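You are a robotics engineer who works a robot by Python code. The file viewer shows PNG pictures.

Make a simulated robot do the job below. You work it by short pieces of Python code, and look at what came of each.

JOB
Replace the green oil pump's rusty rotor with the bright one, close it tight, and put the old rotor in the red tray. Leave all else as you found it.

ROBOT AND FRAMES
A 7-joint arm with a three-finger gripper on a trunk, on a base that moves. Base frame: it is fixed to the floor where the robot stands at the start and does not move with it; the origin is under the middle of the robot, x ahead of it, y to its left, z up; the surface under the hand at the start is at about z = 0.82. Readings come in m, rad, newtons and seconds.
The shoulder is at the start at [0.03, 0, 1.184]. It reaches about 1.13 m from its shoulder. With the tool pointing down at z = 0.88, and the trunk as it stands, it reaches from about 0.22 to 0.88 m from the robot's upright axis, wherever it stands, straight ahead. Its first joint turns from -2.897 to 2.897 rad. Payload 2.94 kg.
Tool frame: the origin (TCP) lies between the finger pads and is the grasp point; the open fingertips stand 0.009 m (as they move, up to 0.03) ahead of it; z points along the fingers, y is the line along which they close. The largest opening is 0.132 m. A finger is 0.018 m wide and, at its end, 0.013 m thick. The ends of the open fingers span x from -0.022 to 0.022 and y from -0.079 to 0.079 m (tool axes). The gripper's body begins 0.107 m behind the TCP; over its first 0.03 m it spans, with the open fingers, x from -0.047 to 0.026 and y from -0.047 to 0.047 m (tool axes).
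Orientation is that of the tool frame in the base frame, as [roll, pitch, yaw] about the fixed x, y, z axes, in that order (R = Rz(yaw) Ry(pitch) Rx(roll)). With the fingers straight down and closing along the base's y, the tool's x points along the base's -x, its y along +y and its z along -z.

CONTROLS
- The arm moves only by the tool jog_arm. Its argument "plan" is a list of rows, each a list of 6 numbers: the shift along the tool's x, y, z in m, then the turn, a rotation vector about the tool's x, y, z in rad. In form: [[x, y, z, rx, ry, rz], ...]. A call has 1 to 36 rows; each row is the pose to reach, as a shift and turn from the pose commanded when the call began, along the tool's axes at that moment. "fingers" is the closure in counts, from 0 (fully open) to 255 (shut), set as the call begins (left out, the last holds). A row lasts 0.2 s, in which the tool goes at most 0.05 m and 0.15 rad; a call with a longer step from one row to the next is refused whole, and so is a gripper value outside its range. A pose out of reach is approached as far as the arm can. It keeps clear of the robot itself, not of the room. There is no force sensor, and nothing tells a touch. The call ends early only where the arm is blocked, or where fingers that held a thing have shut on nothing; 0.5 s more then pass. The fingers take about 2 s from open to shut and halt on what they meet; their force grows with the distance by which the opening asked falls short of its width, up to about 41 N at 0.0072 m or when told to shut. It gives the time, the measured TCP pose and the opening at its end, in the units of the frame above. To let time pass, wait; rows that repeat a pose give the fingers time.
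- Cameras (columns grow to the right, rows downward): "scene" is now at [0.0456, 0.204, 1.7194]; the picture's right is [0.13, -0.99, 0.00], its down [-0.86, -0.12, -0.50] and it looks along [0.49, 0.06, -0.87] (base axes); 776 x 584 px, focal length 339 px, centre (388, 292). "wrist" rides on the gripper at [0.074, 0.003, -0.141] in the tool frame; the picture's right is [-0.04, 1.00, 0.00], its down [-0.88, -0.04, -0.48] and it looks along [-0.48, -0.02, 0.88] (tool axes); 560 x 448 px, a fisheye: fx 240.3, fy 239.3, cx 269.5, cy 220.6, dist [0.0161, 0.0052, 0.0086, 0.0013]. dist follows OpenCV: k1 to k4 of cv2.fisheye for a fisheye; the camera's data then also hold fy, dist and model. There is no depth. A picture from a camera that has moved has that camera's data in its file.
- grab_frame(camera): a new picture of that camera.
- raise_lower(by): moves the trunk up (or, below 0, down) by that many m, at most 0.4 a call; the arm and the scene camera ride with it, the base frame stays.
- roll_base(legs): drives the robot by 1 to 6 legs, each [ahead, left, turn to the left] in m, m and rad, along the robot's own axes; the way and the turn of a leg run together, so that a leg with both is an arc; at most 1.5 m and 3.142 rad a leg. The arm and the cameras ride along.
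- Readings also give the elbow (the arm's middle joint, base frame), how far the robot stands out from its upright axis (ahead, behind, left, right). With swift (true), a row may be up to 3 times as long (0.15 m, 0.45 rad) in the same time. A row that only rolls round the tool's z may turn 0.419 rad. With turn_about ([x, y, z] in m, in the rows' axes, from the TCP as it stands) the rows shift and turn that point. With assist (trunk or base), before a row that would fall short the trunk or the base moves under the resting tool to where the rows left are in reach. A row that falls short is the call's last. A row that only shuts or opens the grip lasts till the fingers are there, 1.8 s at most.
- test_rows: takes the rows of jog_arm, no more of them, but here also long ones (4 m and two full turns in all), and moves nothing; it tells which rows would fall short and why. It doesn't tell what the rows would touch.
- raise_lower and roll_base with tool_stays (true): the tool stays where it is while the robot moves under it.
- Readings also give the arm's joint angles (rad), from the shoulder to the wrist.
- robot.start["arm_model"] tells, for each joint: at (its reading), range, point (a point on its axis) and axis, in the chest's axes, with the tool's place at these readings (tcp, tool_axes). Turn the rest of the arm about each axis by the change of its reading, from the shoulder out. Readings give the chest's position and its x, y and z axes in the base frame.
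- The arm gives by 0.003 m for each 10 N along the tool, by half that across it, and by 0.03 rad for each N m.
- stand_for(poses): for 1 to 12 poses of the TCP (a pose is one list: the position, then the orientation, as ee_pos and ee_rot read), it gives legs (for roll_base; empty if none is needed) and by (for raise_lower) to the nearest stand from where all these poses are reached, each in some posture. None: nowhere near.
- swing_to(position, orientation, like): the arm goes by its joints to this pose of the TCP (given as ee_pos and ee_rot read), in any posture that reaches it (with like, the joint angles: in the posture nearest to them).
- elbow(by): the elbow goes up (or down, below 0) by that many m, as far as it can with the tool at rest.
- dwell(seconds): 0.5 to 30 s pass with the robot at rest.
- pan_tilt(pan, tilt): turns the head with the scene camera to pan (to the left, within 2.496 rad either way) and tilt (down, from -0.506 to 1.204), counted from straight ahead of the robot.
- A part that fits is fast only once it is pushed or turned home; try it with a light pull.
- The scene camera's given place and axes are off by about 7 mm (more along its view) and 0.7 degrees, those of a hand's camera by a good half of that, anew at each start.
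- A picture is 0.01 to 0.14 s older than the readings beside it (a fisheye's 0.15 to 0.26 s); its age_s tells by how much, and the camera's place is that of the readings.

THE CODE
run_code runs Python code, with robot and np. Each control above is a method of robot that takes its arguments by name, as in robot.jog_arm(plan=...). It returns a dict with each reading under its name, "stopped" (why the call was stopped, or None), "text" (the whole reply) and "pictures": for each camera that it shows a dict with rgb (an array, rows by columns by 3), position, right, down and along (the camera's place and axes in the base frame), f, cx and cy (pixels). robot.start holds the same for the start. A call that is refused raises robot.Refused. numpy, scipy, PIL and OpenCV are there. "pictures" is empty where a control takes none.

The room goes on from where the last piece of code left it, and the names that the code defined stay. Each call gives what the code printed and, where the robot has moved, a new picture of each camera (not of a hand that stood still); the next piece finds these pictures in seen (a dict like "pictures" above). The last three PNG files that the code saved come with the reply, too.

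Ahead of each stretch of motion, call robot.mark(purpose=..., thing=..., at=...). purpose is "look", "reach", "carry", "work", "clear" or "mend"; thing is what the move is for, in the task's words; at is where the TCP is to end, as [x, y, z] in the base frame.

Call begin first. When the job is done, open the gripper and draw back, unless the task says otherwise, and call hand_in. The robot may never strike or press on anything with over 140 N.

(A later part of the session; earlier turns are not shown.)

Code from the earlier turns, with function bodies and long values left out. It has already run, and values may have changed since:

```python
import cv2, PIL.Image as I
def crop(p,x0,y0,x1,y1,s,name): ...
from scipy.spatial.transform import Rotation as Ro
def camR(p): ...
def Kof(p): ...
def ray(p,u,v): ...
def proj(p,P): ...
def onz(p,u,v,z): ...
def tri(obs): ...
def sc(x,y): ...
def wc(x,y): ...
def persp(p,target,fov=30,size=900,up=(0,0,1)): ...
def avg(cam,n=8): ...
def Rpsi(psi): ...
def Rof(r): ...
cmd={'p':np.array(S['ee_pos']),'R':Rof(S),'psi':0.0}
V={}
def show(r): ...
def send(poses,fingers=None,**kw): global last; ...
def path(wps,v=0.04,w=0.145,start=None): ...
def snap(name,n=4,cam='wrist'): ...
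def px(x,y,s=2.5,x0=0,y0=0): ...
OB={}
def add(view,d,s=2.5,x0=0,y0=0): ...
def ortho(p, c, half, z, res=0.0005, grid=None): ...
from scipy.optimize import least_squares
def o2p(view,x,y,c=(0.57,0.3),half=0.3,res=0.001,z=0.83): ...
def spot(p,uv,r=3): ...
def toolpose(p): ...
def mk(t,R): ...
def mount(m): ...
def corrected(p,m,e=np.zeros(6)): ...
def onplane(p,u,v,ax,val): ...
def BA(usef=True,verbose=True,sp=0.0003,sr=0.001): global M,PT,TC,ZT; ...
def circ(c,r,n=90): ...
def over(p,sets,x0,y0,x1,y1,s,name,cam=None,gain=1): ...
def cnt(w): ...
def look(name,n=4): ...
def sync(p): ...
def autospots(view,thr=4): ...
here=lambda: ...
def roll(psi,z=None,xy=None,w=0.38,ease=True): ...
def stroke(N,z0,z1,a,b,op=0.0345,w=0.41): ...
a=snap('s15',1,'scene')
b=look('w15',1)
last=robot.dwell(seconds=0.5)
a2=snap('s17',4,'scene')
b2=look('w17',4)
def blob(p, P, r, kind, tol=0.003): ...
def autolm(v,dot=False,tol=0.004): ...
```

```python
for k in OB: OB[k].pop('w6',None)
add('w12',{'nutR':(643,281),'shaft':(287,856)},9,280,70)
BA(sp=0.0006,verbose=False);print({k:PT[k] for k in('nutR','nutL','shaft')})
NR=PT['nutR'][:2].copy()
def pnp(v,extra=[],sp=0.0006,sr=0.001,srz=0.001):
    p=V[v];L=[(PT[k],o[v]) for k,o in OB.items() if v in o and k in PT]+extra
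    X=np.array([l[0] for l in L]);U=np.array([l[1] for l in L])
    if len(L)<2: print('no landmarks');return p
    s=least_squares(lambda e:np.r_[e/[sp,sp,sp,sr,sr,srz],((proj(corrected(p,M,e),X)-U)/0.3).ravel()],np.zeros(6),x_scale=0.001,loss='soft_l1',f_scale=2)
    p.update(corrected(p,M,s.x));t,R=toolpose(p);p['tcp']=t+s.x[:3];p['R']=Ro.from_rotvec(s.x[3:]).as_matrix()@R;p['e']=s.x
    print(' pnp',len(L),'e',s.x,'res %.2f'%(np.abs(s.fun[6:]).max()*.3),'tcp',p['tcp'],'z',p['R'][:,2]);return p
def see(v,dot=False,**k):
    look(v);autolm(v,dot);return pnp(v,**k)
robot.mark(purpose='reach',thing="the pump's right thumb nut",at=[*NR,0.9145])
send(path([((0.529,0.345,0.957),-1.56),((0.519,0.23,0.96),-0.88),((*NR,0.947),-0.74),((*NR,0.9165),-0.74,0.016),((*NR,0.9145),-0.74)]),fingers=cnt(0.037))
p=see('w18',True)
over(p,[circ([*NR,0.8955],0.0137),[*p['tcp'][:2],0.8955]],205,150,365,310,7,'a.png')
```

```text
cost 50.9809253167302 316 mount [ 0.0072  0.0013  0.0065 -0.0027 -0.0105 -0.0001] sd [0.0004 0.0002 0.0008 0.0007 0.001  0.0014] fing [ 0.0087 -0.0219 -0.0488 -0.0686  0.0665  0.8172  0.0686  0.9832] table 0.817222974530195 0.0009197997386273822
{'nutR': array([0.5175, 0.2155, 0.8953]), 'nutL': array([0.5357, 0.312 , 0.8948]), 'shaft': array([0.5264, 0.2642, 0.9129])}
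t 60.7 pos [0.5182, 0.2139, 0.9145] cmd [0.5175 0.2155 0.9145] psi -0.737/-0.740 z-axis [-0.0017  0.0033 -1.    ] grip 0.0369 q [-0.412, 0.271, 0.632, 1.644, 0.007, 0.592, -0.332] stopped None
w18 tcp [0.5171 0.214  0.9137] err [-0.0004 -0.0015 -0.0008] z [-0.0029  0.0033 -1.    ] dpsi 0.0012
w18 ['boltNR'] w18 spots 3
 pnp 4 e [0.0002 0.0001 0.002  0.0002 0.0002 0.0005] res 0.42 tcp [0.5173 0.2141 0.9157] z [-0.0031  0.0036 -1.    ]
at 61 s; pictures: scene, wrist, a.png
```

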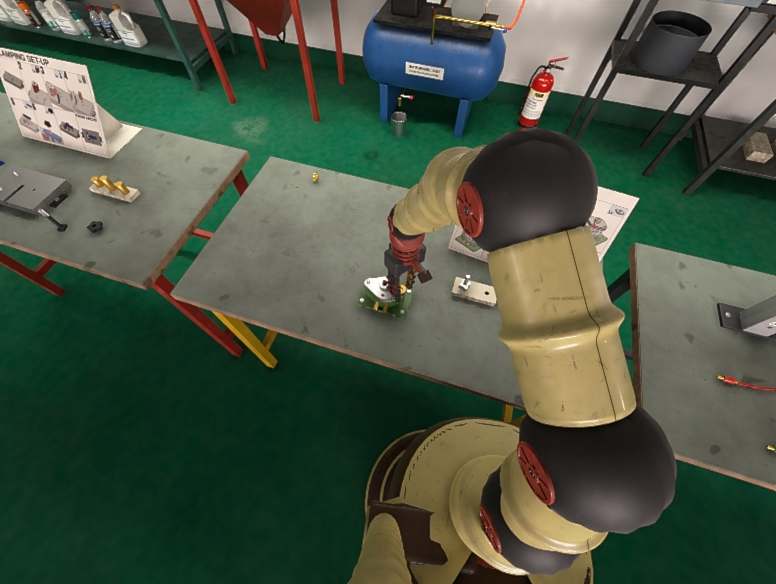

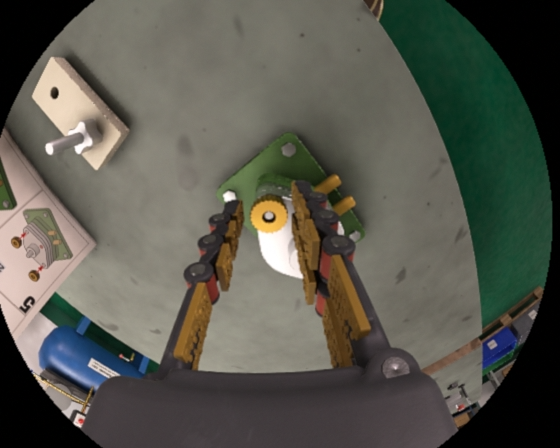

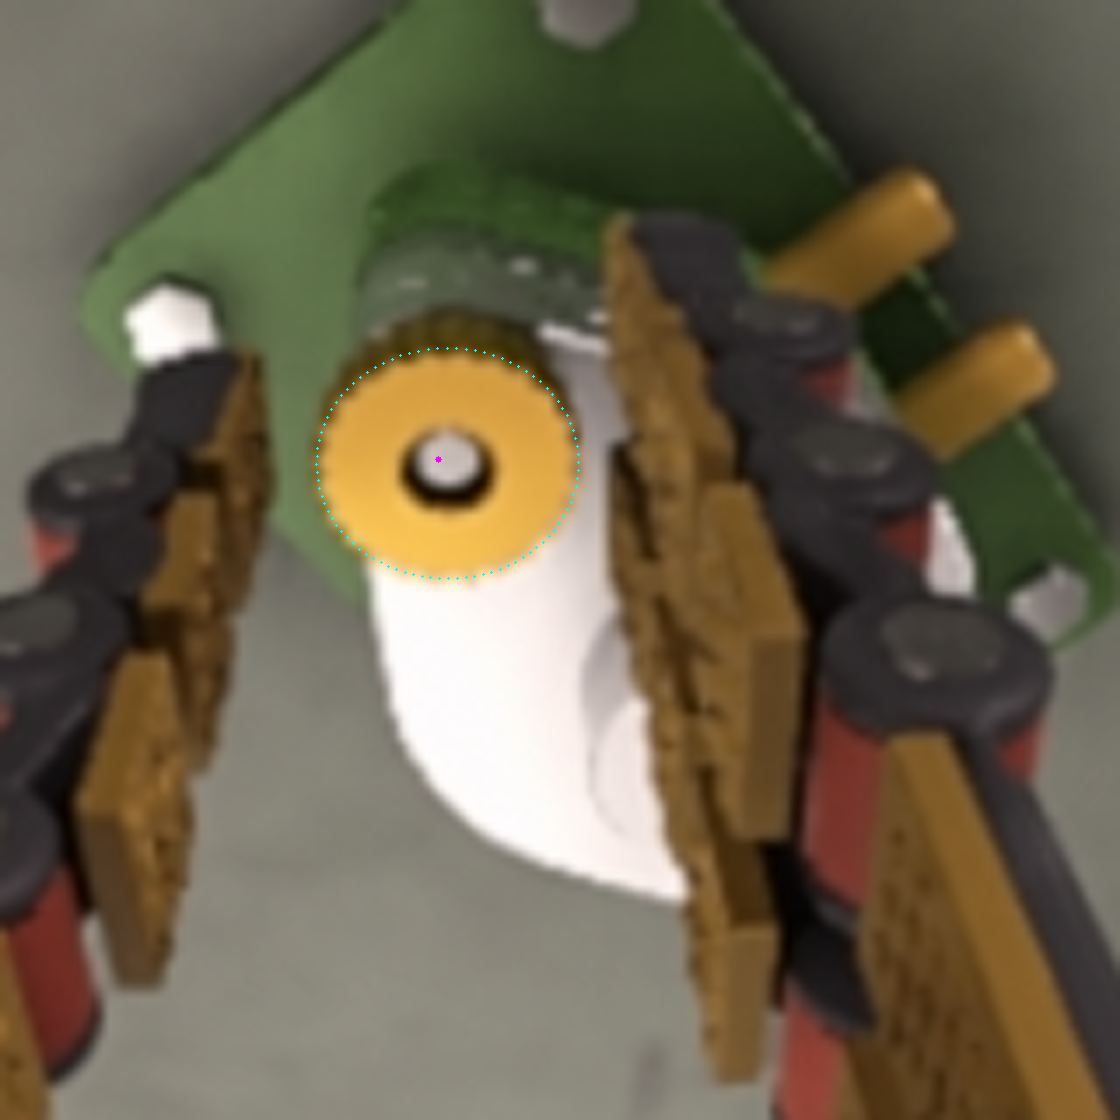

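```python
cmd['p'][1]-=0.001
robot.mark(purpose='work',thing="unscrew the pump's right thumb nut",at=[*NR,0.918])
def stroke(N,z0,z1,a,b,op=0.0345,w=0.41,cl=0.022):
    send([(np.array([*N,z0]),cmd['psi'])],fingers=cnt(op))
    send(roll(a,z0,N,w=0.41,ease=False))
    send(here(),fingers=cnt(cl))
    send(roll(b,z1,w=w,ease=False))
send([(np.array([*NR,0.9145]),-0.74)],fingers=cnt(0.019))
send(path([((*NR,0.9145),-0.85),((*NR,0.9145),-1.05),((*NR,0.9152),-3.34)],w=0.39))
for i in range(1,4): stroke(NR,0.914+0.0005*i,0.915+0.0005*i,-0.73,-3.34)
p=look('w19')
I.fromarray(np.hstack([over(V[k],[],243,175,293,240,7,None,gain=1.3) for k in('w18','w19')])).save('b.png')
```

```text
t 62.1 pos [0.5174, 0.2168, 0.9154] cmd [0.5175 0.2155 0.9145] psi -0.739/-0.740 z-axis [ 0.0017 -0.0019 -1.    ] grip 0.0266 q [-0.417, 0.271, 0.632, 1.642, -0.002, 0.592, -0.321] stopped None
t 64.1 pos [0.5174, 0.2173, 0.9159] cmd [0.5175 0.2155 0.9152] psi 2.947/-3.340 z-axis [-0.0009  0.0045 -1.    ] grip 0.0266 q [-0.415, 0.267, 0.634, 1.642, 0.005, 0.592, -2.925] stopped None
t 65.1 pos [0.5171, 0.2152, 0.9147] cmd [0.5175 0.2155 0.9145] psi 2.947/-3.340 z-axis [-0.0025  0.0022 -1.    ] grip 0.0344 q [-0.415, 0.269, 0.634, 1.642, 0.005, 0.592, -2.925] stopped None
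t 66.9 pos [0.5175, 0.2166, 0.9147] cmd [0.5175 0.2155 0.9145] psi -0.726/-0.730 z-axis [-0.0018  0.0005 -1.    ] grip 0.0344 q [-0.417, 0.271, 0.634, 1.641, -0.002, 0.592, -0.307] stopped None
t 68.3 pos [0.5164, 0.216, 0.9153] cmd [0.5175 0.2155 0.9145] psi -0.727/-0.730 z-axis [-0.0027 -0.0045 -1.    ] grip 0.0268 q [-0.419, 0.272, 0.634, 1.641, -0.007, 0.597, -0.302] stopped None
t 70.1 pos [0.5174, 0.2162, 0.9142] cmd [0.5175 0.2155 0.9155] psi 2.952/-3.340 z-axis [ 0.0044 -0.0018 -1.    ] grip 0.0268 q [-0.421, 0.265, 0.637, 1.642, -0.007, 0.588, -2.906] stopped None
t 71.1 pos [0.5161, 0.2162, 0.916] cmd [0.5175 0.2155 0.915 ] psi 2.943/-3.340 z-axis [ 0.0025 -0.0021 -1.    ] grip 0.0344 q [-0.419, 0.265, 0.635, 1.642, -0.007, 0.592, -2.916] stopped None
t 72.9 pos [0.5173, 0.2163, 0.9163] cmd [0.5175 0.2155 0.915 ] psi -0.725/-0.730 z-axis [-0.0013 -0.0046 -1.    ] grip 0.0344 q [-0.417, 0.267, 0.637, 1.639, -0.003, 0.597, -0.304] stopped None
t 74.1 pos [0.5177, 0.2154, 0.9162] cmd [0.5175 0.2155 0.915 ] psi -0.725/-0.730 z-axis [-0.0026 -0.0031 -1.    ] grip 0.0267 q [-0.417, 0.269, 0.635, 1.639, -0.002, 0.599, -0.307] stopped None
t 76.0 pos [0.5196, 0.2169, 0.9157] cmd [0.5175 0.2155 0.916 ] psi 2.946/-3.340 z-axis [-0.0007 -0.0018 -1.    ] grip 0.0267 q [-0.417, 0.265, 0.637, 1.637, -0.002, 0.595, -2.918] stopped None
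t 77.0 pos [0.5156, 0.2154, 0.9154] cmd [0.5175 0.2155 0.9155] psi 2.942/-3.340 z-axis [-0.0003 -0.0037 -1.    ] grip 0.0344 q [-0.417, 0.265, 0.639, 1.641, -0.003, 0.593, -2.92] stopped None
t 78.9 pos [0.5175, 0.2178, 0.9168] cmd [0.5175 0.2155 0.9155] psi -0.727/-0.730 z-axis [-0.0027 -0.0045 -1.    ] grip 0.0349 q [-0.419, 0.267, 0.639, 1.634, -0.005, 0.6, -0.305] stopped None
t 80.5 pos [0.5175, 0.216, 0.9158] cmd [0.5175 0.2155 0.9155] psi -0.727/-0.730 z-axis [-0.0041 -0.0029 -1.    ] grip 0.0269 q [-0.417, 0.267, 0.639, 1.634, -0.002, 0.602, -0.309] stopped None
t 82.4 pos [0.5178, 0.2163, 0.9172] cmd [0.5175 0.2155 0.9165] psi 2.948/-3.340 z-axis [ 0.0025 -0.0022 -1.    ] grip 0.0269 q [-0.419, 0.262, 0.641, 1.639, -0.009, 0.592, -2.909] stopped None
w19 tcp [0.5192 0.2155 0.9164] err [ 0.0018 -0.     -0.0001] z [ 0.0042 -0.0027 -1.    ] dpsi 0.0031
at 82 s; pictures: scene, wrist, b.png
```

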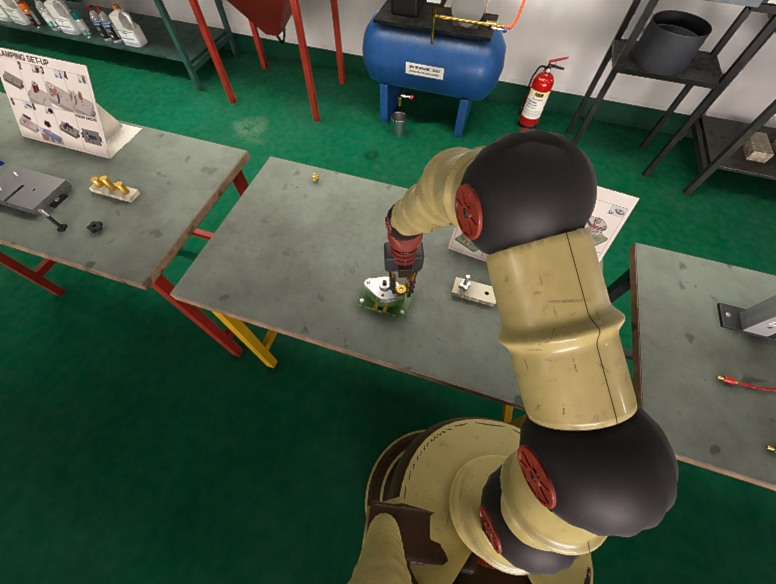

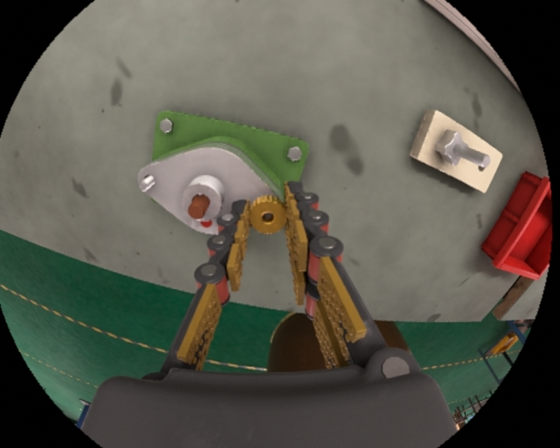

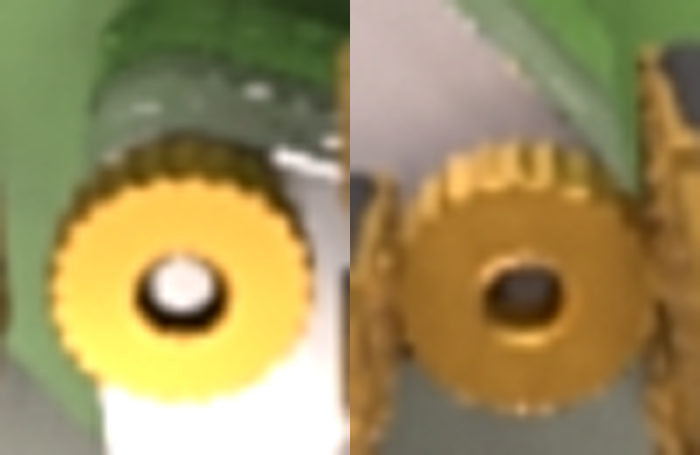

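```python
cmd['p'][1]+=0.0005
send([(np.array([*NR,0.9145]),cmd['psi'])],fingers=cnt(0.0345));see('w20',True)
send(roll(-0.73,0.9145,NR,w=0.41,ease=False));send(here(),fingers=cnt(0.022));see('w21',True)
send(roll(-3.34,0.9153,w=0.41,ease=False))
for i in range(3): stroke(NR,0.9145,0.9153,-0.73,-3.34)
for i in range(3):
    stroke(NR,0.9145,0.919,-0.73,-3.34,cl=0.0245)
    p=look('w22_%d'%i)
    e=(p['tcp'][2]+last['ee_pos'][2])/2-cmd['p'][2];print('lag',e)
    if e>-0.0015: break
I.fromarray(np.hstack([over(V[k],[],233,175,303,250,7,None,gain=1.3) for k in V if k.startswith(('w19','w22'))])).save('b.png')
```

```text
t 83.4 pos [0.5163, 0.2159, 0.915] cmd [0.5175 0.2155 0.9145] psi 2.947/-3.340 z-axis [-0.0066  0.0024 -1.    ] grip 0.0345 q [-0.414, 0.265, 0.641, 1.637, 0.01, 0.597, -2.93] stopped None
w20 tcp [0.5156 0.2151 0.9153] err [-0.0019 -0.0004  0.0008] z [-0.0068  0.0013 -1.    ] dpsi 0.0035
w20 ['boltFL', 'boltFR'] w20 spots 4
 pnp 6 e [ 0.0009  0.     -0.0001  0.     -0.0002  0.0004] res 0.20 tcp [0.5164 0.2151 0.9152] z [-0.0065  0.0014 -1.    ]
t 85.3 pos [0.5182, 0.2162, 0.9159] cmd [0.5175 0.2155 0.9145] psi -0.727/-0.730 z-axis [-0.0017  0.0019 -1.    ] grip 0.0345 q [-0.414, 0.265, 0.642, 1.635, 0.007, 0.593, -0.319] stopped None
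t 86.7 pos [0.5183, 0.2158, 0.9161] cmd [0.5175 0.2155 0.9145] psi -0.730/-0.730 z-axis [-0.0031  0.0034 -1.    ] grip 0.0268 q [-0.414, 0.264, 0.642, 1.637, 0.007, 0.593, -0.321] stopped None
w21 tcp [0.5174 0.2156 0.9136] err [-0.      0.0001 -0.0009] z [-0.0015  0.0026 -1.    ] dpsi -0.0013
w21 ['boltNL', 'boltNR', 'boltFR', 'dot'] w21 spots 3
 pnp 7 e [-0.0004 -0.0004  0.001   0.      0.0003 -0.0006] res 0.89 tcp [0.517  0.2152 0.9146] z [-0.0018  0.0026 -1.    ]
t 88.7 pos [0.5184, 0.216, 0.915] cmd [0.5175 0.2155 0.9153] psi 2.944/-3.340 z-axis [ 0.0036 -0.0029 -1.    ] grip 0.0264 q [-0.417, 0.264, 0.642, 1.635, -0.003, 0.593, -2.92] stopped None
t 89.5 pos [0.5163, 0.2165, 0.9143] cmd [0.5175 0.2155 0.9145] psi 2.948/-3.340 z-axis [ 0.0009 -0.0045 -1.    ] grip 0.0344 q [-0.419, 0.265, 0.644, 1.634, -0.005, 0.593, -2.913] stopped None
t 91.4 pos [0.5161, 0.2155, 0.9152] cmd [0.5175 0.2155 0.9145] psi -0.726/-0.730 z-axis [-0.0049 -0.0035 -1.    ] grip 0.0344 q [-0.415, 0.265, 0.644, 1.632, -0.002, 0.602, -0.307] stopped None
t 92.8 pos [0.5173, 0.2156, 0.9142] cmd [0.5175 0.2155 0.9145] psi -0.728/-0.730 z-axis [ 0.001  -0.0026 -1.    ] grip 0.027 q [-0.415, 0.262, 0.648, 1.635, -0.002, 0.592, -0.312] stopped None
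t 94.6 pos [0.5197, 0.2158, 0.9147] cmd [0.5175 0.2155 0.9153] psi 2.946/-3.340 z-axis [ 0.0009  0.0008 -1.    ] grip 0.027 q [-0.415, 0.262, 0.648, 1.634, 0.0, 0.592, -2.923] stopped None
t 95.4 pos [0.5177, 0.2156, 0.9153] cmd [0.5175 0.2155 0.9145] psi 2.944/-3.340 z-axis [ 0.0009  0.0008 -1.    ] grip 0.0346 q [-0.417, 0.262, 0.648, 1.634, 0.0, 0.593, -2.923] stopped None
t 97.2 pos [0.5182, 0.2158, 0.9155] cmd [0.5175 0.2155 0.9145] psi -0.726/-0.730 z-axis [-0.0055 -0.0014 -1.    ] grip 0.0346 q [-0.415, 0.265, 0.646, 1.63, 0.003, 0.599, -0.314] stopped None
t 98.3 pos [0.5183, 0.216, 0.9149] cmd [0.5175 0.2155 0.9145] psi -0.729/-0.730 z-axis [ 0.0011  0.0002 -1.    ] grip 0.0264 q [-0.417, 0.262, 0.648, 1.634, -0.002, 0.592, -0.309] stopped None
t 100.1 pos [0.5179, 0.2167, 0.9156] cmd [0.5175 0.2155 0.9153] psi 2.947/-3.340 z-axis [-0.0011  0.0004 -1.    ] grip 0.0264 q [-0.415, 0.262, 0.648, 1.632, 0.002, 0.595, -2.922] stopped None
t 101.1 pos [0.5183, 0.2157, 0.9157] cmd [0.5175 0.2155 0.9145] psi 2.942/-3.340 z-axis [-0.0016 -0.002  -1.    ] grip 0.0345 q [-0.417, 0.262, 0.648, 1.632, 0.0, 0.597, -2.923] stopped None
t 103.0 pos [0.518, 0.2165, 0.9155] cmd [0.5175 0.2155 0.9145] psi -0.728/-0.730 z-axis [ 0.0003 -0.0019 -1.    ] grip 0.0345 q [-0.415, 0.262, 0.648, 1.634, -0.002, 0.597, -0.309] stopped None
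t 103.9 pos [0.5171, 0.2155, 0.9132] cmd [0.5175 0.2155 0.9145] psi -0.726/-0.730 z-axis [-0.0026 -0.0031 -1.    ] grip 0.0269 q [-0.415, 0.264, 0.648, 1.632, -0.002, 0.597, -0.309] stopped None
t 105.9 pos [0.5183, 0.2167, 0.9154] cmd [0.5175 0.2155 0.9153] psi 2.942/-3.340 z-axis [ 0.005   0.0004 -1.    ] grip 0.0266 q [-0.419, 0.258, 0.649, 1.635, -0.005, 0.588, -2.916] stopped None
t 106.8 pos [0.5149, 0.2164, 0.9138] cmd [0.5175 0.2155 0.9145] psi 2.945/-3.340 z-axis [-0.0011 -0.0049 -1.    ] grip 0.0344 q [-0.419, 0.264, 0.648, 1.634, -0.003, 0.595, -2.918] stopped None
t 108.8 pos [0.5167, 0.2148, 0.9141] cmd [0.5175 0.2155 0.9145] psi -0.727/-0.730 z-axis [ 0.0025 -0.0013 -1.    ] grip 0.0344 q [-0.417, 0.258, 0.649, 1.634, -0.005, 0.592, -0.305] stopped None
t 109.5 pos [0.5167, 0.215, 0.9142] cmd [0.5175 0.2155 0.9145] psi -0.727/-0.730 z-axis [ 0.0038 -0.0028 -1.    ] grip 0.0264 q [-0.415, 0.26, 0.649, 1.634, -0.005, 0.593, -0.307] stopped None
t 111.5 pos [0.5184, 0.2166, 0.9183] cmd [0.5175 0.2155 0.919 ] psi 2.940/-3.340 z-axis [ 0.0025 -0.0021 -1.    ] grip 0.0264 q [-0.417, 0.255, 0.646, 1.639, -0.002, 0.593, -2.922] stopped None
w22_0 tcp [0.5174 0.2168 0.9171] err [-0.0001  0.0013 -0.0019] z [ 0.0018  0.0009 -1.    ] dpsi -0.0022
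lag -0.0013198767079869445
at 112 s; pictures: scene, wrist, b.png
```

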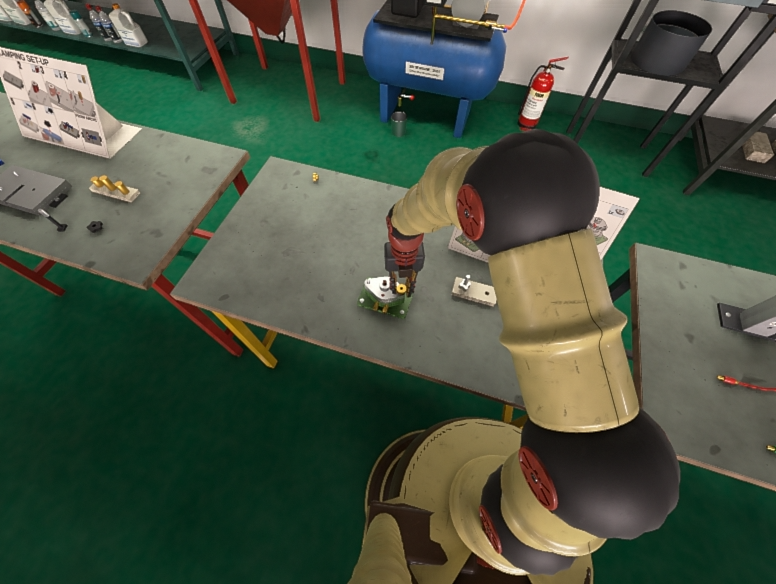

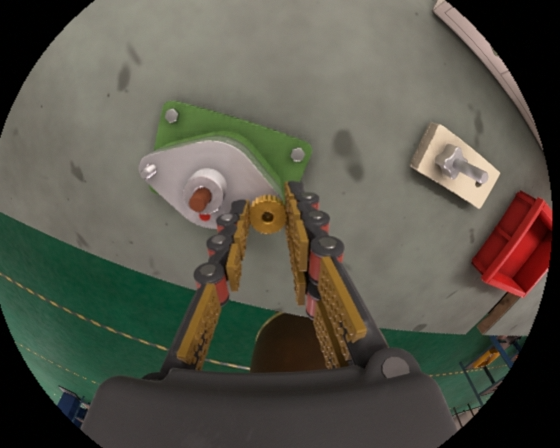

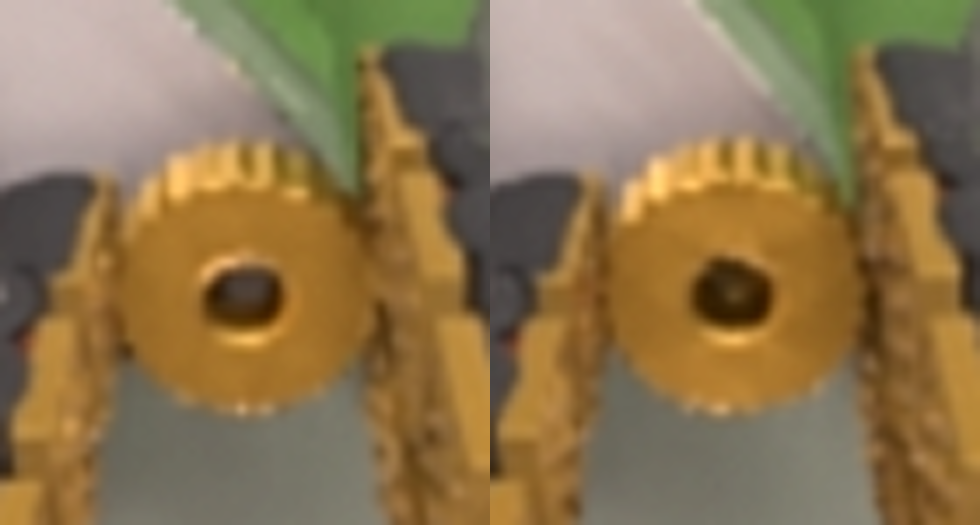

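```python
send([(np.array([*NR,0.914]),cmd['psi'])],fingers=cnt(0.0345))
send(roll(-0.73,0.914,NR,w=0.41,ease=False));send(here(),fingers=cnt(0.0235));see('w23',True)
send(roll(-3.34,0.9148,w=0.41,ease=False)+[(np.array([*NR,z]),-3.34) for z in (0.919,0.9205)])
p=see('w24',True)
I.fromarray(np.hstack([over(V[k],[],233,175,303,250,7,None,gain=1.3) for k in ('w22_0','w23','w24')])).save('b.png')
```

```text
t 112.4 pos [0.5174, 0.2163, 0.9145] cmd [0.5175 0.2155 0.914 ] psi 2.940/-3.340 z-axis [ 0.0015 -0.0023 -1.    ] grip 0.035 q [-0.417, 0.264, 0.648, 1.634, -0.003, 0.59, -2.92] stopped None
t 114.6 pos [0.5175, 0.2164, 0.915] cmd [0.5175 0.2155 0.914 ] psi -0.727/-0.730 z-axis [-0.0018 -0.0024 -1.    ] grip 0.035 q [-0.417, 0.265, 0.648, 1.628, 0.0, 0.599, -0.309] stopped None
t 115.9 pos [0.5169, 0.2155, 0.9136] cmd [0.5175 0.2155 0.914 ] psi -0.729/-0.730 z-axis [-0.0033 -0.0008 -1.    ] grip 0.0266 q [-0.415, 0.264, 0.649, 1.632, 0.002, 0.595, -0.314] stopped None
w23 tcp [0.517  0.2155 0.913 ] err [-0.0004  0.     -0.001 ] z [-0.0001  0.0005 -1.    ] dpsi 0.0011
w23 ['boltNL', 'boltNR', 'boltFR'] w23 spots 3
 pnp 6 e [-0.0002 -0.0009  0.0005 -0.0002  0.0001 -0.    ] res 0.44 tcp [0.5169 0.2146 0.9135] z [-0.0002  0.0002 -1.    ]
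t 118.0 pos [0.5187, 0.2158, 0.921] cmd [0.5175 0.2155 0.9205] psi 2.938/-3.340 z-axis [ 0.0034  0.0033 -1.    ] grip 0.0266 q [-0.414, 0.248, 0.648, 1.639, 0.005, 0.597, -2.934] stopped None
w24 tcp [0.5173 0.2156 0.92  ] err [-0.0002  0.0001 -0.0005] z [ 0.0032  0.0034 -1.    ] dpsi -0.0043
w24 ['boltFL', 'boltFR'] w24 spots 4
 pnp 6 e [ 0.0004 -0.0004 -0.0004 -0.0003 -0.0003  0.0008] res 0.35 tcp [0.5177 0.2153 0.9197] z [ 0.0035  0.0031 -1.    ]
at 118 s; pictures: scene, wrist, b.png
```

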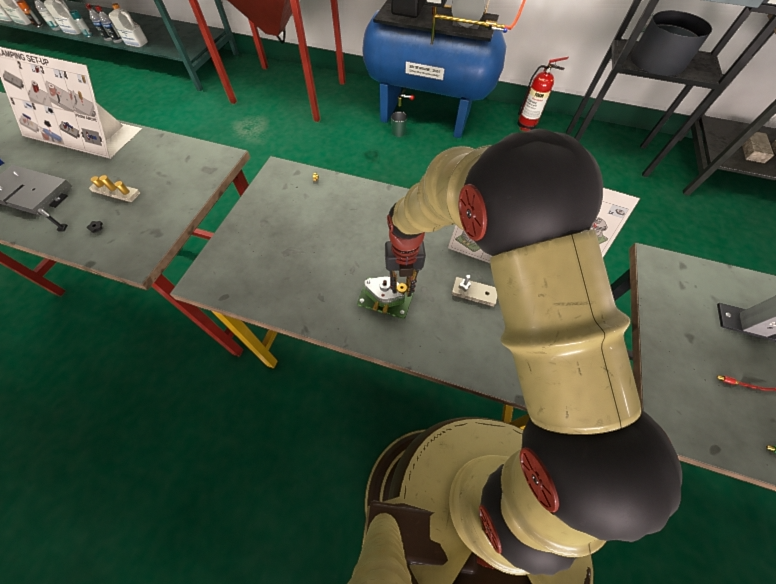

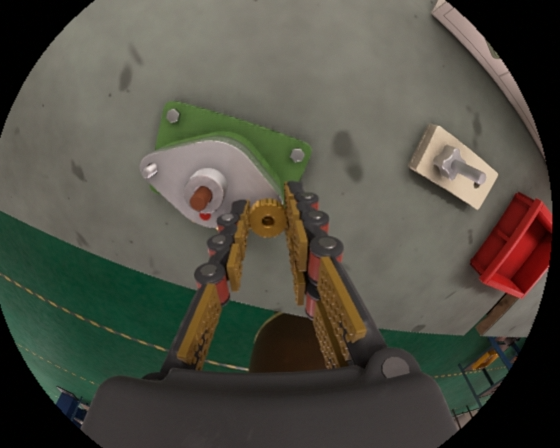

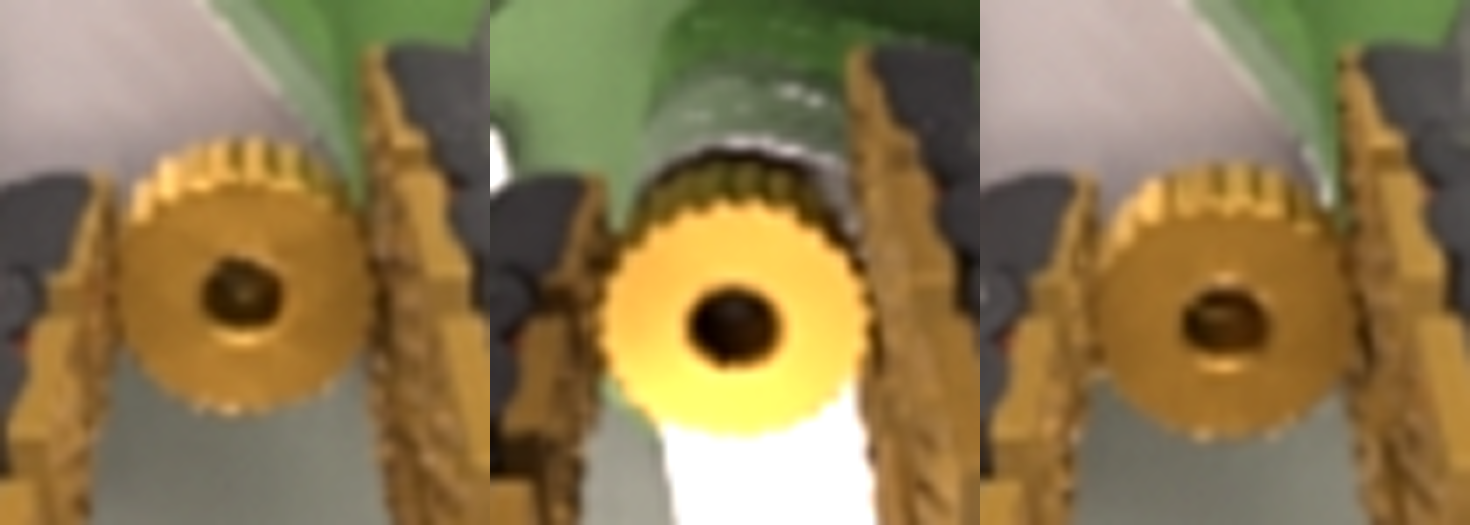

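```python
PR=np.array([0.475,0.125])
robot.mark(purpose='carry',thing="the right thumb nut, to the bench",at=[*PR,0.848])
send(path([((*NR,0.930),-3.34,0.0035),((*NR,0.934),-3.34)]))
p=see('w25',True)
I.fromarray(np.hstack([over(V[k],[],233,175,303,250,7,None,gain=1.3) for k in ('w24','w25')])).save('b.png')
```

```text
t 119.1 pos [0.5161, 0.2144, 0.934] cmd [0.5175 0.2155 0.934 ] psi 2.944/-3.340 z-axis [ 0.0026  0.0022 -1.    ] grip 0.0266 q [-0.414, 0.23, 0.635, 1.644, 0.002, 0.623, -2.927] stopped None
w25 tcp [0.5162 0.2152 0.9341] err [-0.0013 -0.0003  0.0001] z [ 0.0016  0.0023 -1.    ] dpsi 0.0000
w25 ['boltFL', 'boltFR', 'dot'] w25 spots 4
 pnp 7 e [ 0.0008 -0.0002 -0.0015 -0.0004  0.      0.0004] res 0.89 tcp [0.517  0.215  0.9326] z [ 0.0015  0.0019 -1.    ]
at 119 s; pictures: scene, wrist, b.png
```

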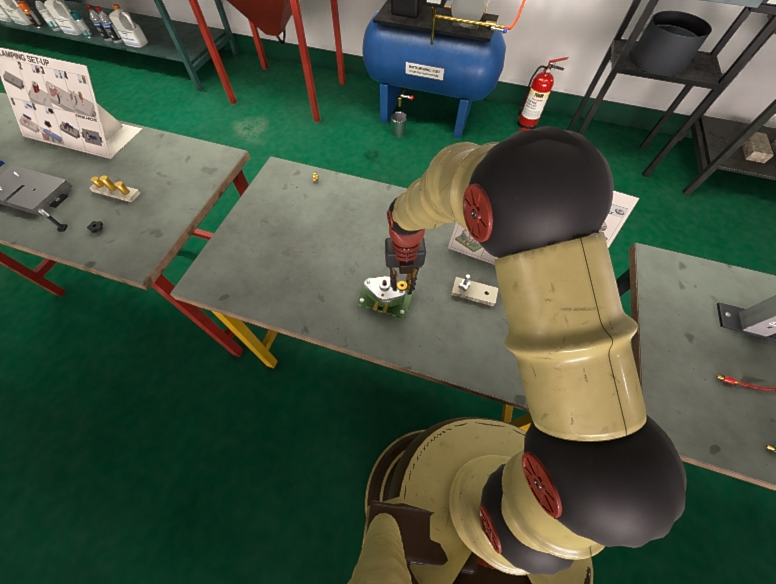

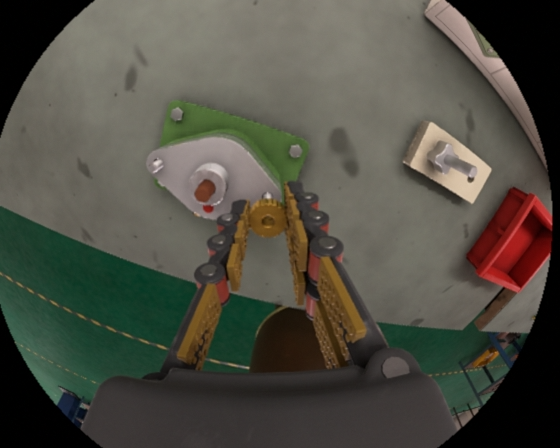

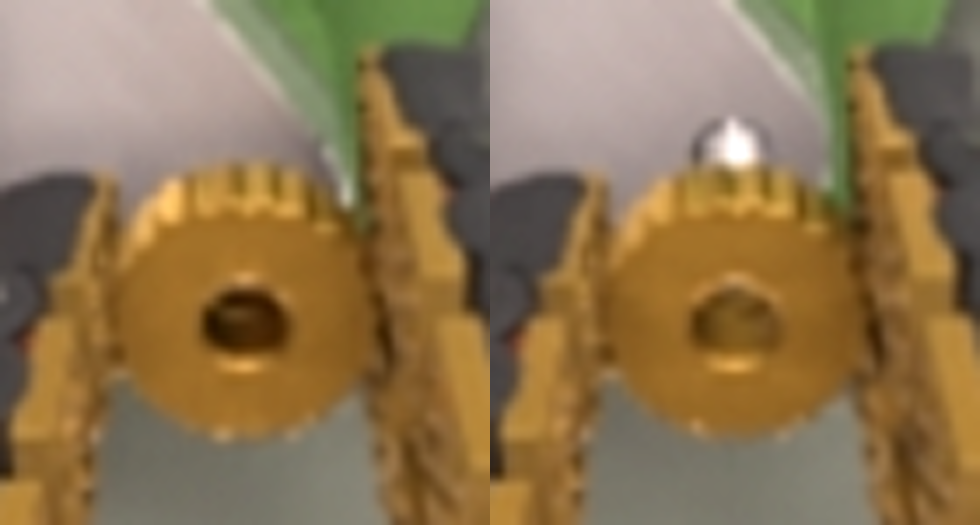

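```python
send(path([((0.508,0.19,0.936),-3.2),((0.488,0.15,0.922),-2.93),((*PR,0.885),-2.65),((*PR,0.857),-2.5),((*PR,0.8485),-2.5,0.005),((*PR,0.8475),-2.5)]))
p=see('w26',True)
I.fromarray(np.hstack([over(V[k],[],213,165,323,265,6,None,gain=1.3) for k in ('w25','w26')])).save('b.png')
```

```text
t 121.4 pos [0.4739, 0.1253, 0.8488] cmd [0.475  0.125  0.8475] psi -2.502/-2.500 z-axis [-0.0036  0.0019 -1.    ] grip 0.0266 q [-0.272, 0.234, 0.768, 1.751, 0.01, 0.386, -2.241] stopped None
w26 tcp [0.4733 0.1259 0.8489] err [-0.0017  0.0009  0.0014] z [-0.0037  0.0019 -1.    ] dpsi -0.0031
w26 ['boltFR', 'dot'] w26 spots 4
 pnp 6 e [-0.0001 -0.0023  0.0001  0.0007  0.0001  0.0001] res 0.43 tcp [0.4732 0.1236 0.849 ] z [-0.0038  0.0025 -1.    ]
at 121 s; pictures: scene, wrist, b.png
```

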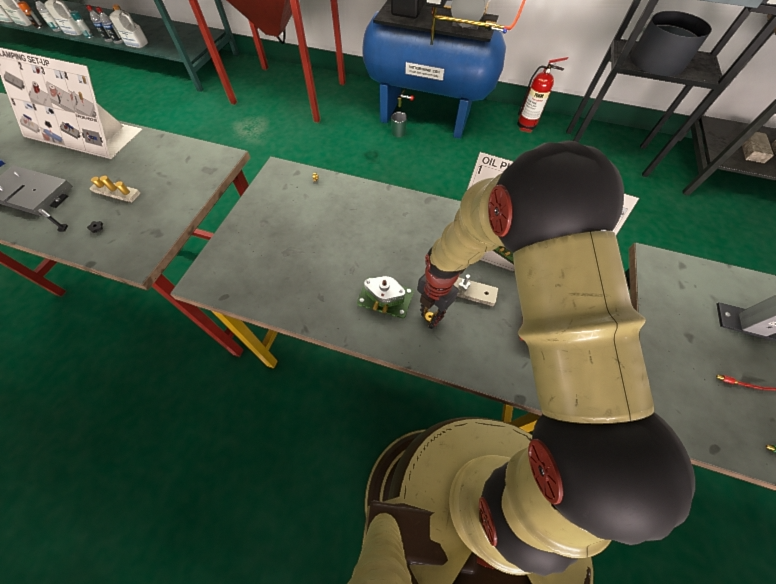

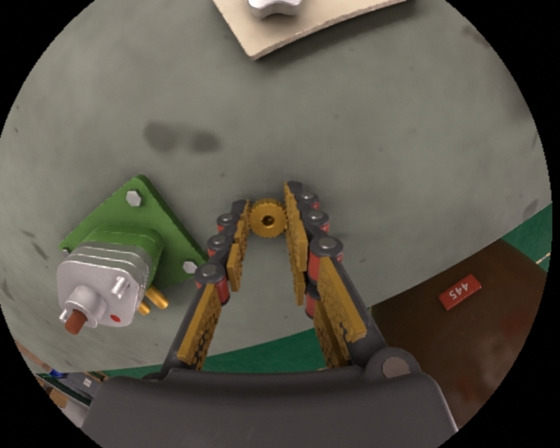

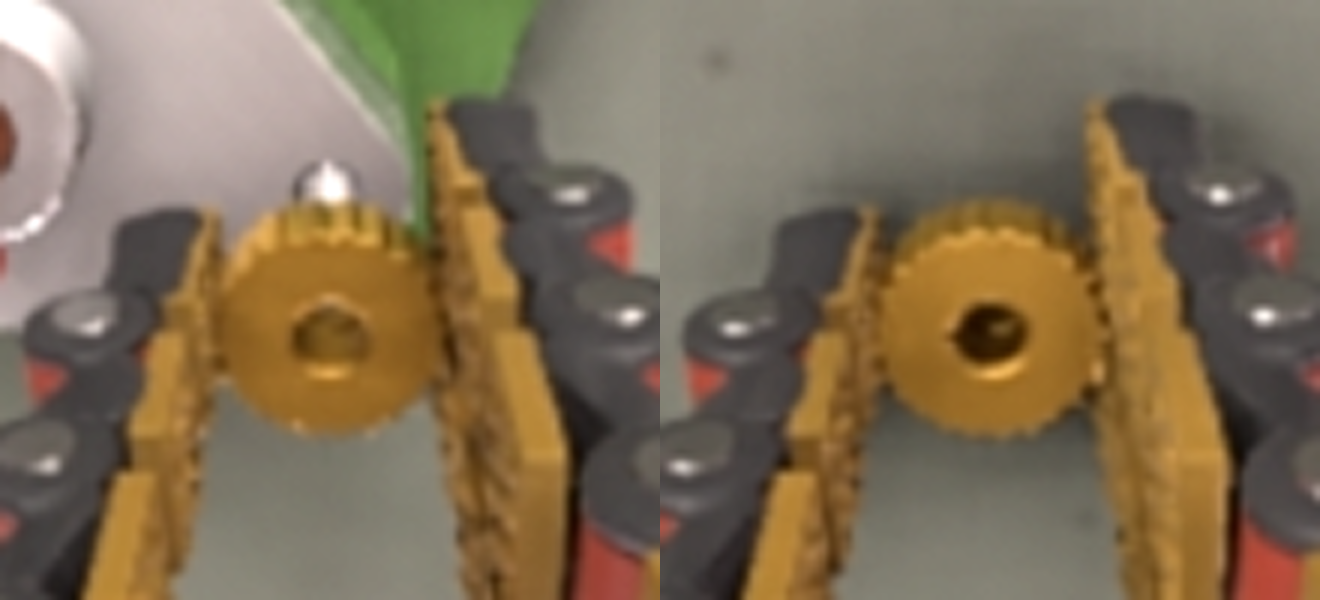

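```python
robot.mark(purpose='clear',thing="the right thumb nut",at=[*PR,0.88])
send([(np.array([*PR,0.8465]),-2.5)],fingers=cnt(0.043))
p=see('w27',True)
C=PT['shaft'][:2].copy();d=PT['nutL']-PT['nutR'];PSI=np.arctan2(d[0],d[1])-np.pi/2;print(PSI)
robot.mark(purpose='reach',thing="the pump's cover",at=[*C,0.9135])
send(path([((*PR,0.875),-2.5),((0.482,0.143,0.92),-2.22),((0.497,0.18,0.955),-1.95),((0.522,0.25,0.962),-1.52),((*C,0.956),PSI),((*C,0.954),PSI)]))
p=see('w28',True)
I.fromarray(np.hstack([over(V[k],[],213,165,323,265,6,None,gain=1.3) for k in ('w26','w27')])).save('b.png')
crop(V['w27'],45,165,225,345,6,'a.png')
over(p,[circ([*C,0.8975],0.015),[*p['tcp'][:2],0.913]],195,90,345,260,6,'c.png')
```

```text
t 122.1 pos [0.475, 0.126, 0.8494] cmd [0.475  0.125  0.8465] psi -2.502/-2.500 z-axis [-0.002   0.0007 -1.    ] grip 0.043 q [-0.272, 0.236, 0.768, 1.749, 0.007, 0.387, -2.236] stopped None
w27 tcp [0.4748 0.1264 0.8486] err [-0.0002  0.0014  0.0021] z [-0.0025  0.0023 -1.    ] dpsi -0.0021
w27 ['boltFR', 'dot'] w27 spots 4
 pnp 6 e [-0.0011 -0.0024 -0.0001  0.0002  0.0001  0.001 ] res 0.45 tcp [0.4737 0.124  0.8485] z [-0.0026  0.0024 -1.    ]
-1.3841869669021016
t 124.8 pos [0.5279, 0.2645, 0.9537] cmd [0.5264 0.2642 0.954 ] psi -1.378/-1.384 z-axis [-0.0008 -0.0009 -1.    ] grip 0.0427 q [-0.489, 0.272, 0.59, 1.573, 0.0, 0.702, -0.888] stopped None
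w28 tcp [0.527  0.2647 0.9537] err [ 0.0006  0.0005 -0.0003] z [ 0.0004 -0.0004 -1.    ] dpsi 0.0061
w28 ['boltNR', 'boltFR'] w28 spots 7
 pnp 9 e [-0.0007 -0.0008  0.0015  0.0002 -0.0001  0.    ] res 0.58 tcp [0.5263 0.2639 0.9552] z [ 0.0005 -0.0002 -1.    ]
at 125 s; pictures: scene, wrist, b.png, a.png, c.png
```

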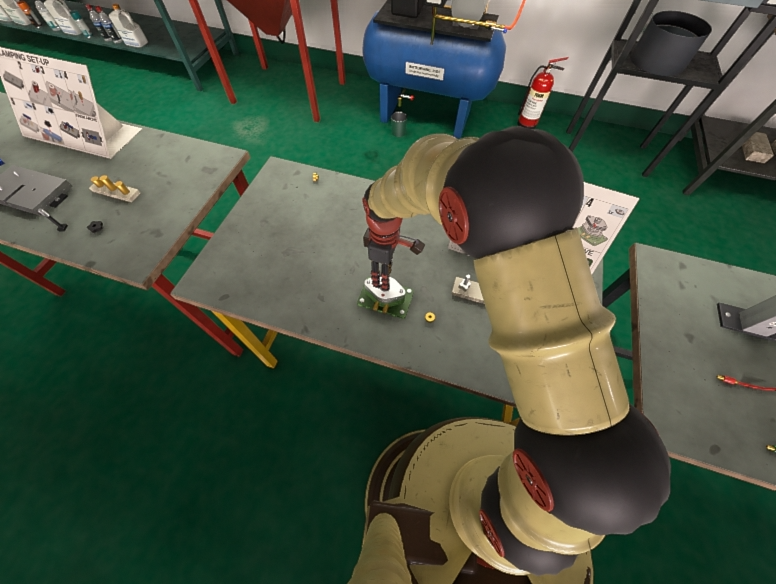

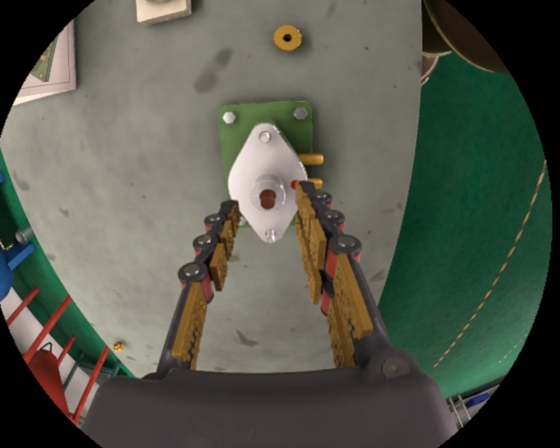

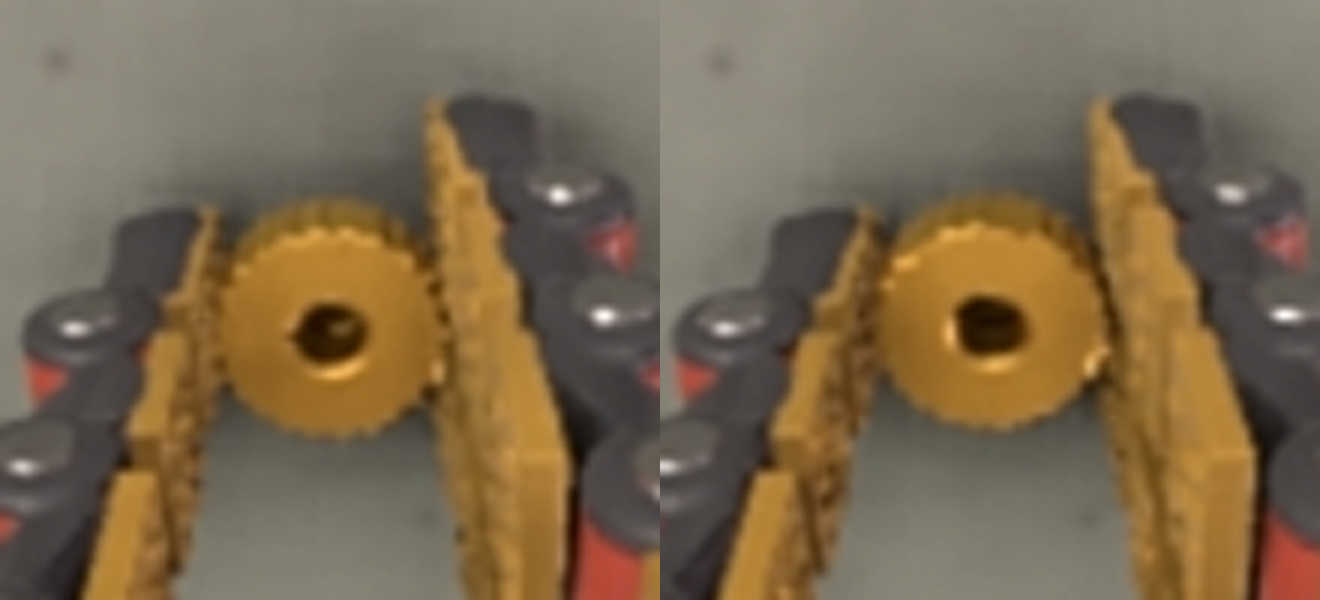

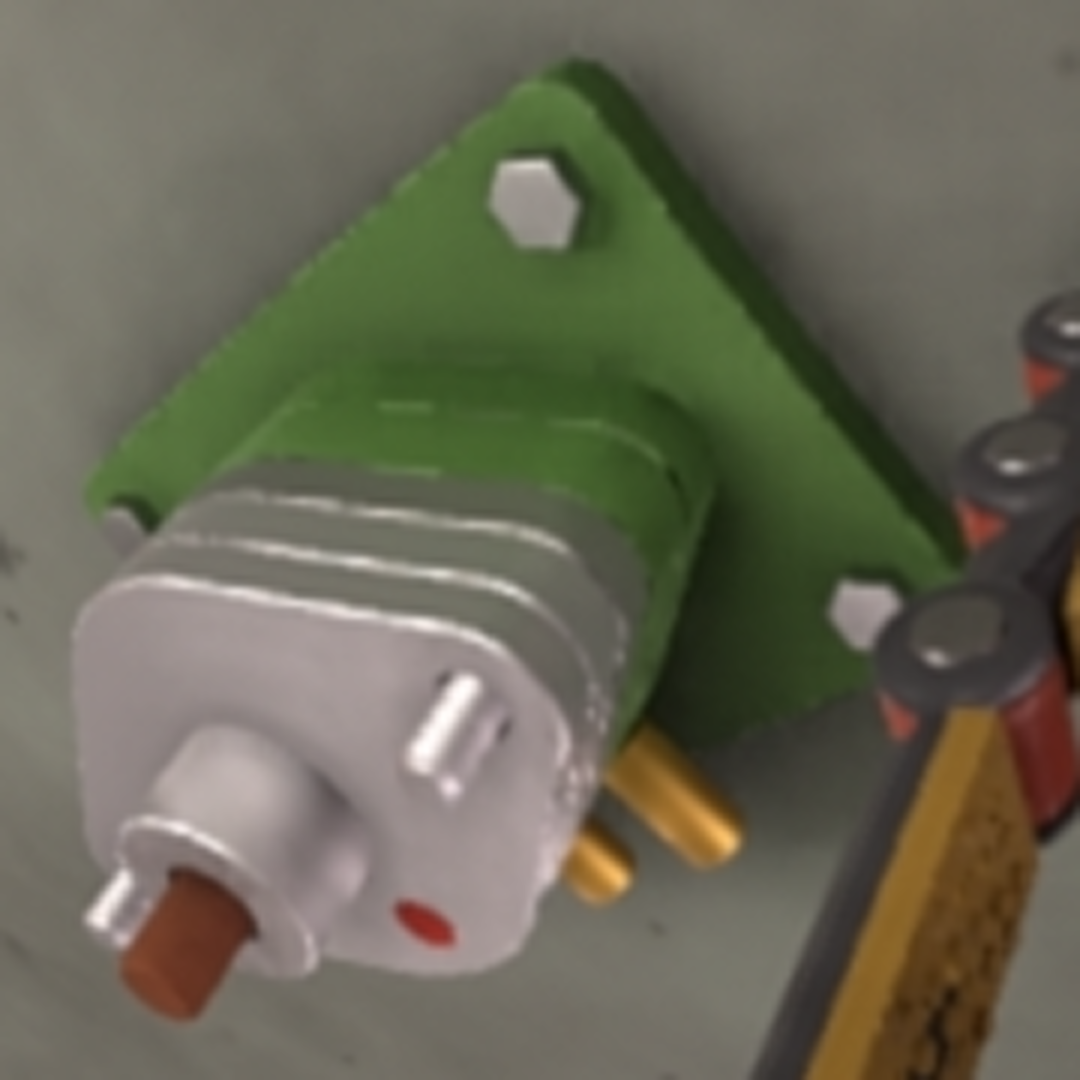

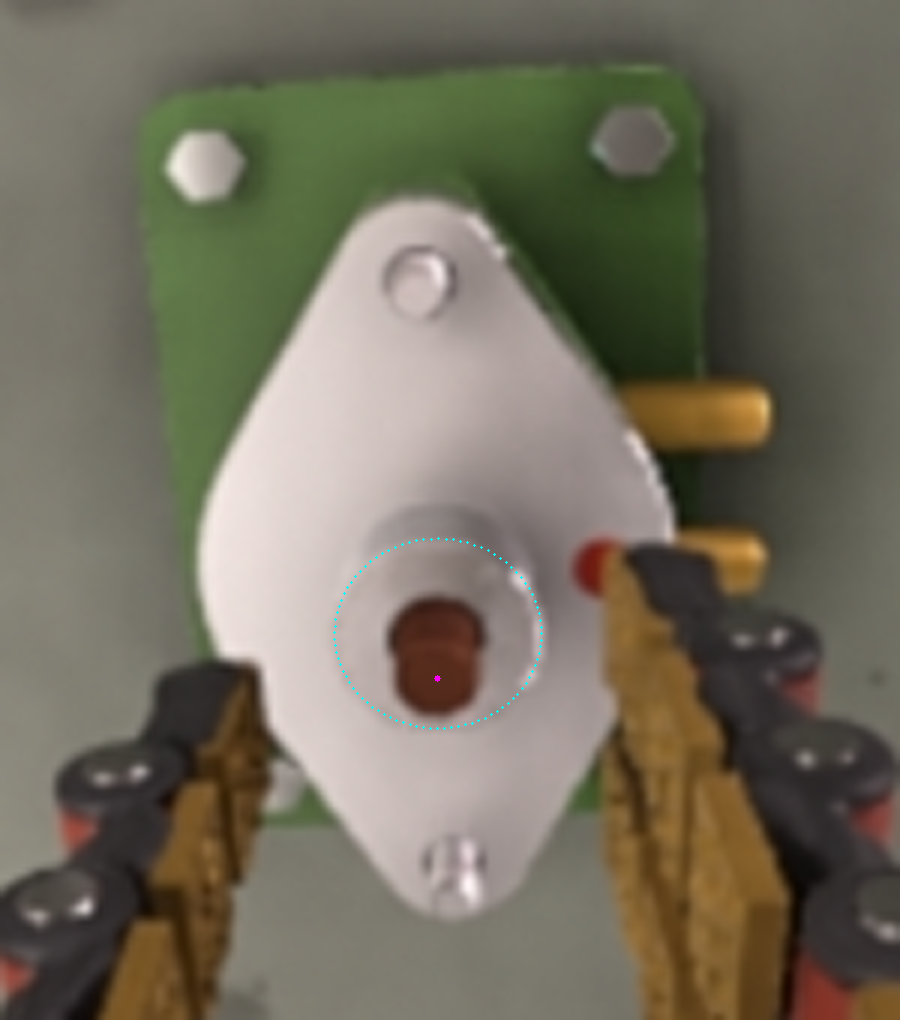

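```python
send(path([((*C,0.9165),PSI,0.02),((*C,0.9135),PSI)]))
send(here(),fingers=cnt(0.025))
p=see('w29')
robot.mark(purpose='carry',thing="the pump's cover, to the bench",at=[0.545,0.42,0.858])
send(path([((*C,0.917),PSI),((*C,0.932),PSI,0.006),((*C,0.933),PSI)]))
p=see('w30')
I.fromarray(np.hstack([over(V[k],[],200,105,335,280,5,None) for k in ('w29','w30')])).save('b.png')
```

```text
t 125.9 pos [0.5266, 0.2656, 0.9139] cmd [0.5264 0.2642 0.9135] psi -1.380/-1.384 z-axis [ 0.0014 -0.0013 -1.    ] grip 0.0427 q [-0.489, 0.321, 0.621, 1.56, 0.0, 0.632, -0.888] stopped None
t 127.6 pos [0.5269, 0.2631, 0.9151] cmd [0.5264 0.2642 0.9135] psi -1.380/-1.384 z-axis [-0.0012 -0.0028 -1.    ] grip 0.0293 q [-0.487, 0.325, 0.62, 1.559, 0.0, 0.635, -0.892] stopped None
w29 tcp [0.5264 0.2631 0.9149] err [ 0.0001 -0.0012  0.0014] z [-0.0002 -0.0019 -1.    ] dpsi 0.0026
w29 ['boltNR', 'boltFR'] w29 spots 7
 pnp 9 e [-0.0004  0.0006 -0.0006  0.0004  0.0001 -0.0006] res 0.46 tcp [0.526  0.2636 0.9143] z [-0.0003 -0.0015 -1.    ]
t 128.9 pos [0.5252, 0.2642, 0.9322] cmd [0.5264 0.2642 0.933 ] psi -1.380/-1.384 z-axis [ 0.0031 -0.0026 -1.    ] grip 0.0293 q [-0.49, 0.297, 0.607, 1.569, -0.005, 0.66, -0.885] stopped None
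w30 tcp [0.5264 0.265  0.9324] err [ 0.      0.0008 -0.0006] z [ 0.0022 -0.0015 -1.    ] dpsi 0.0033
w30 ['boltNR', 'boltFR'] w30 spots 6
 pnp 8 e [-0.0006 -0.001  -0.0011 -0.0003  0.0001 -0.0007] res 0.50 tcp [0.5258 0.264  0.9313] z [ 0.0021 -0.0018 -1.    ]
at 129 s; pictures: scene, wrist, b.png
```

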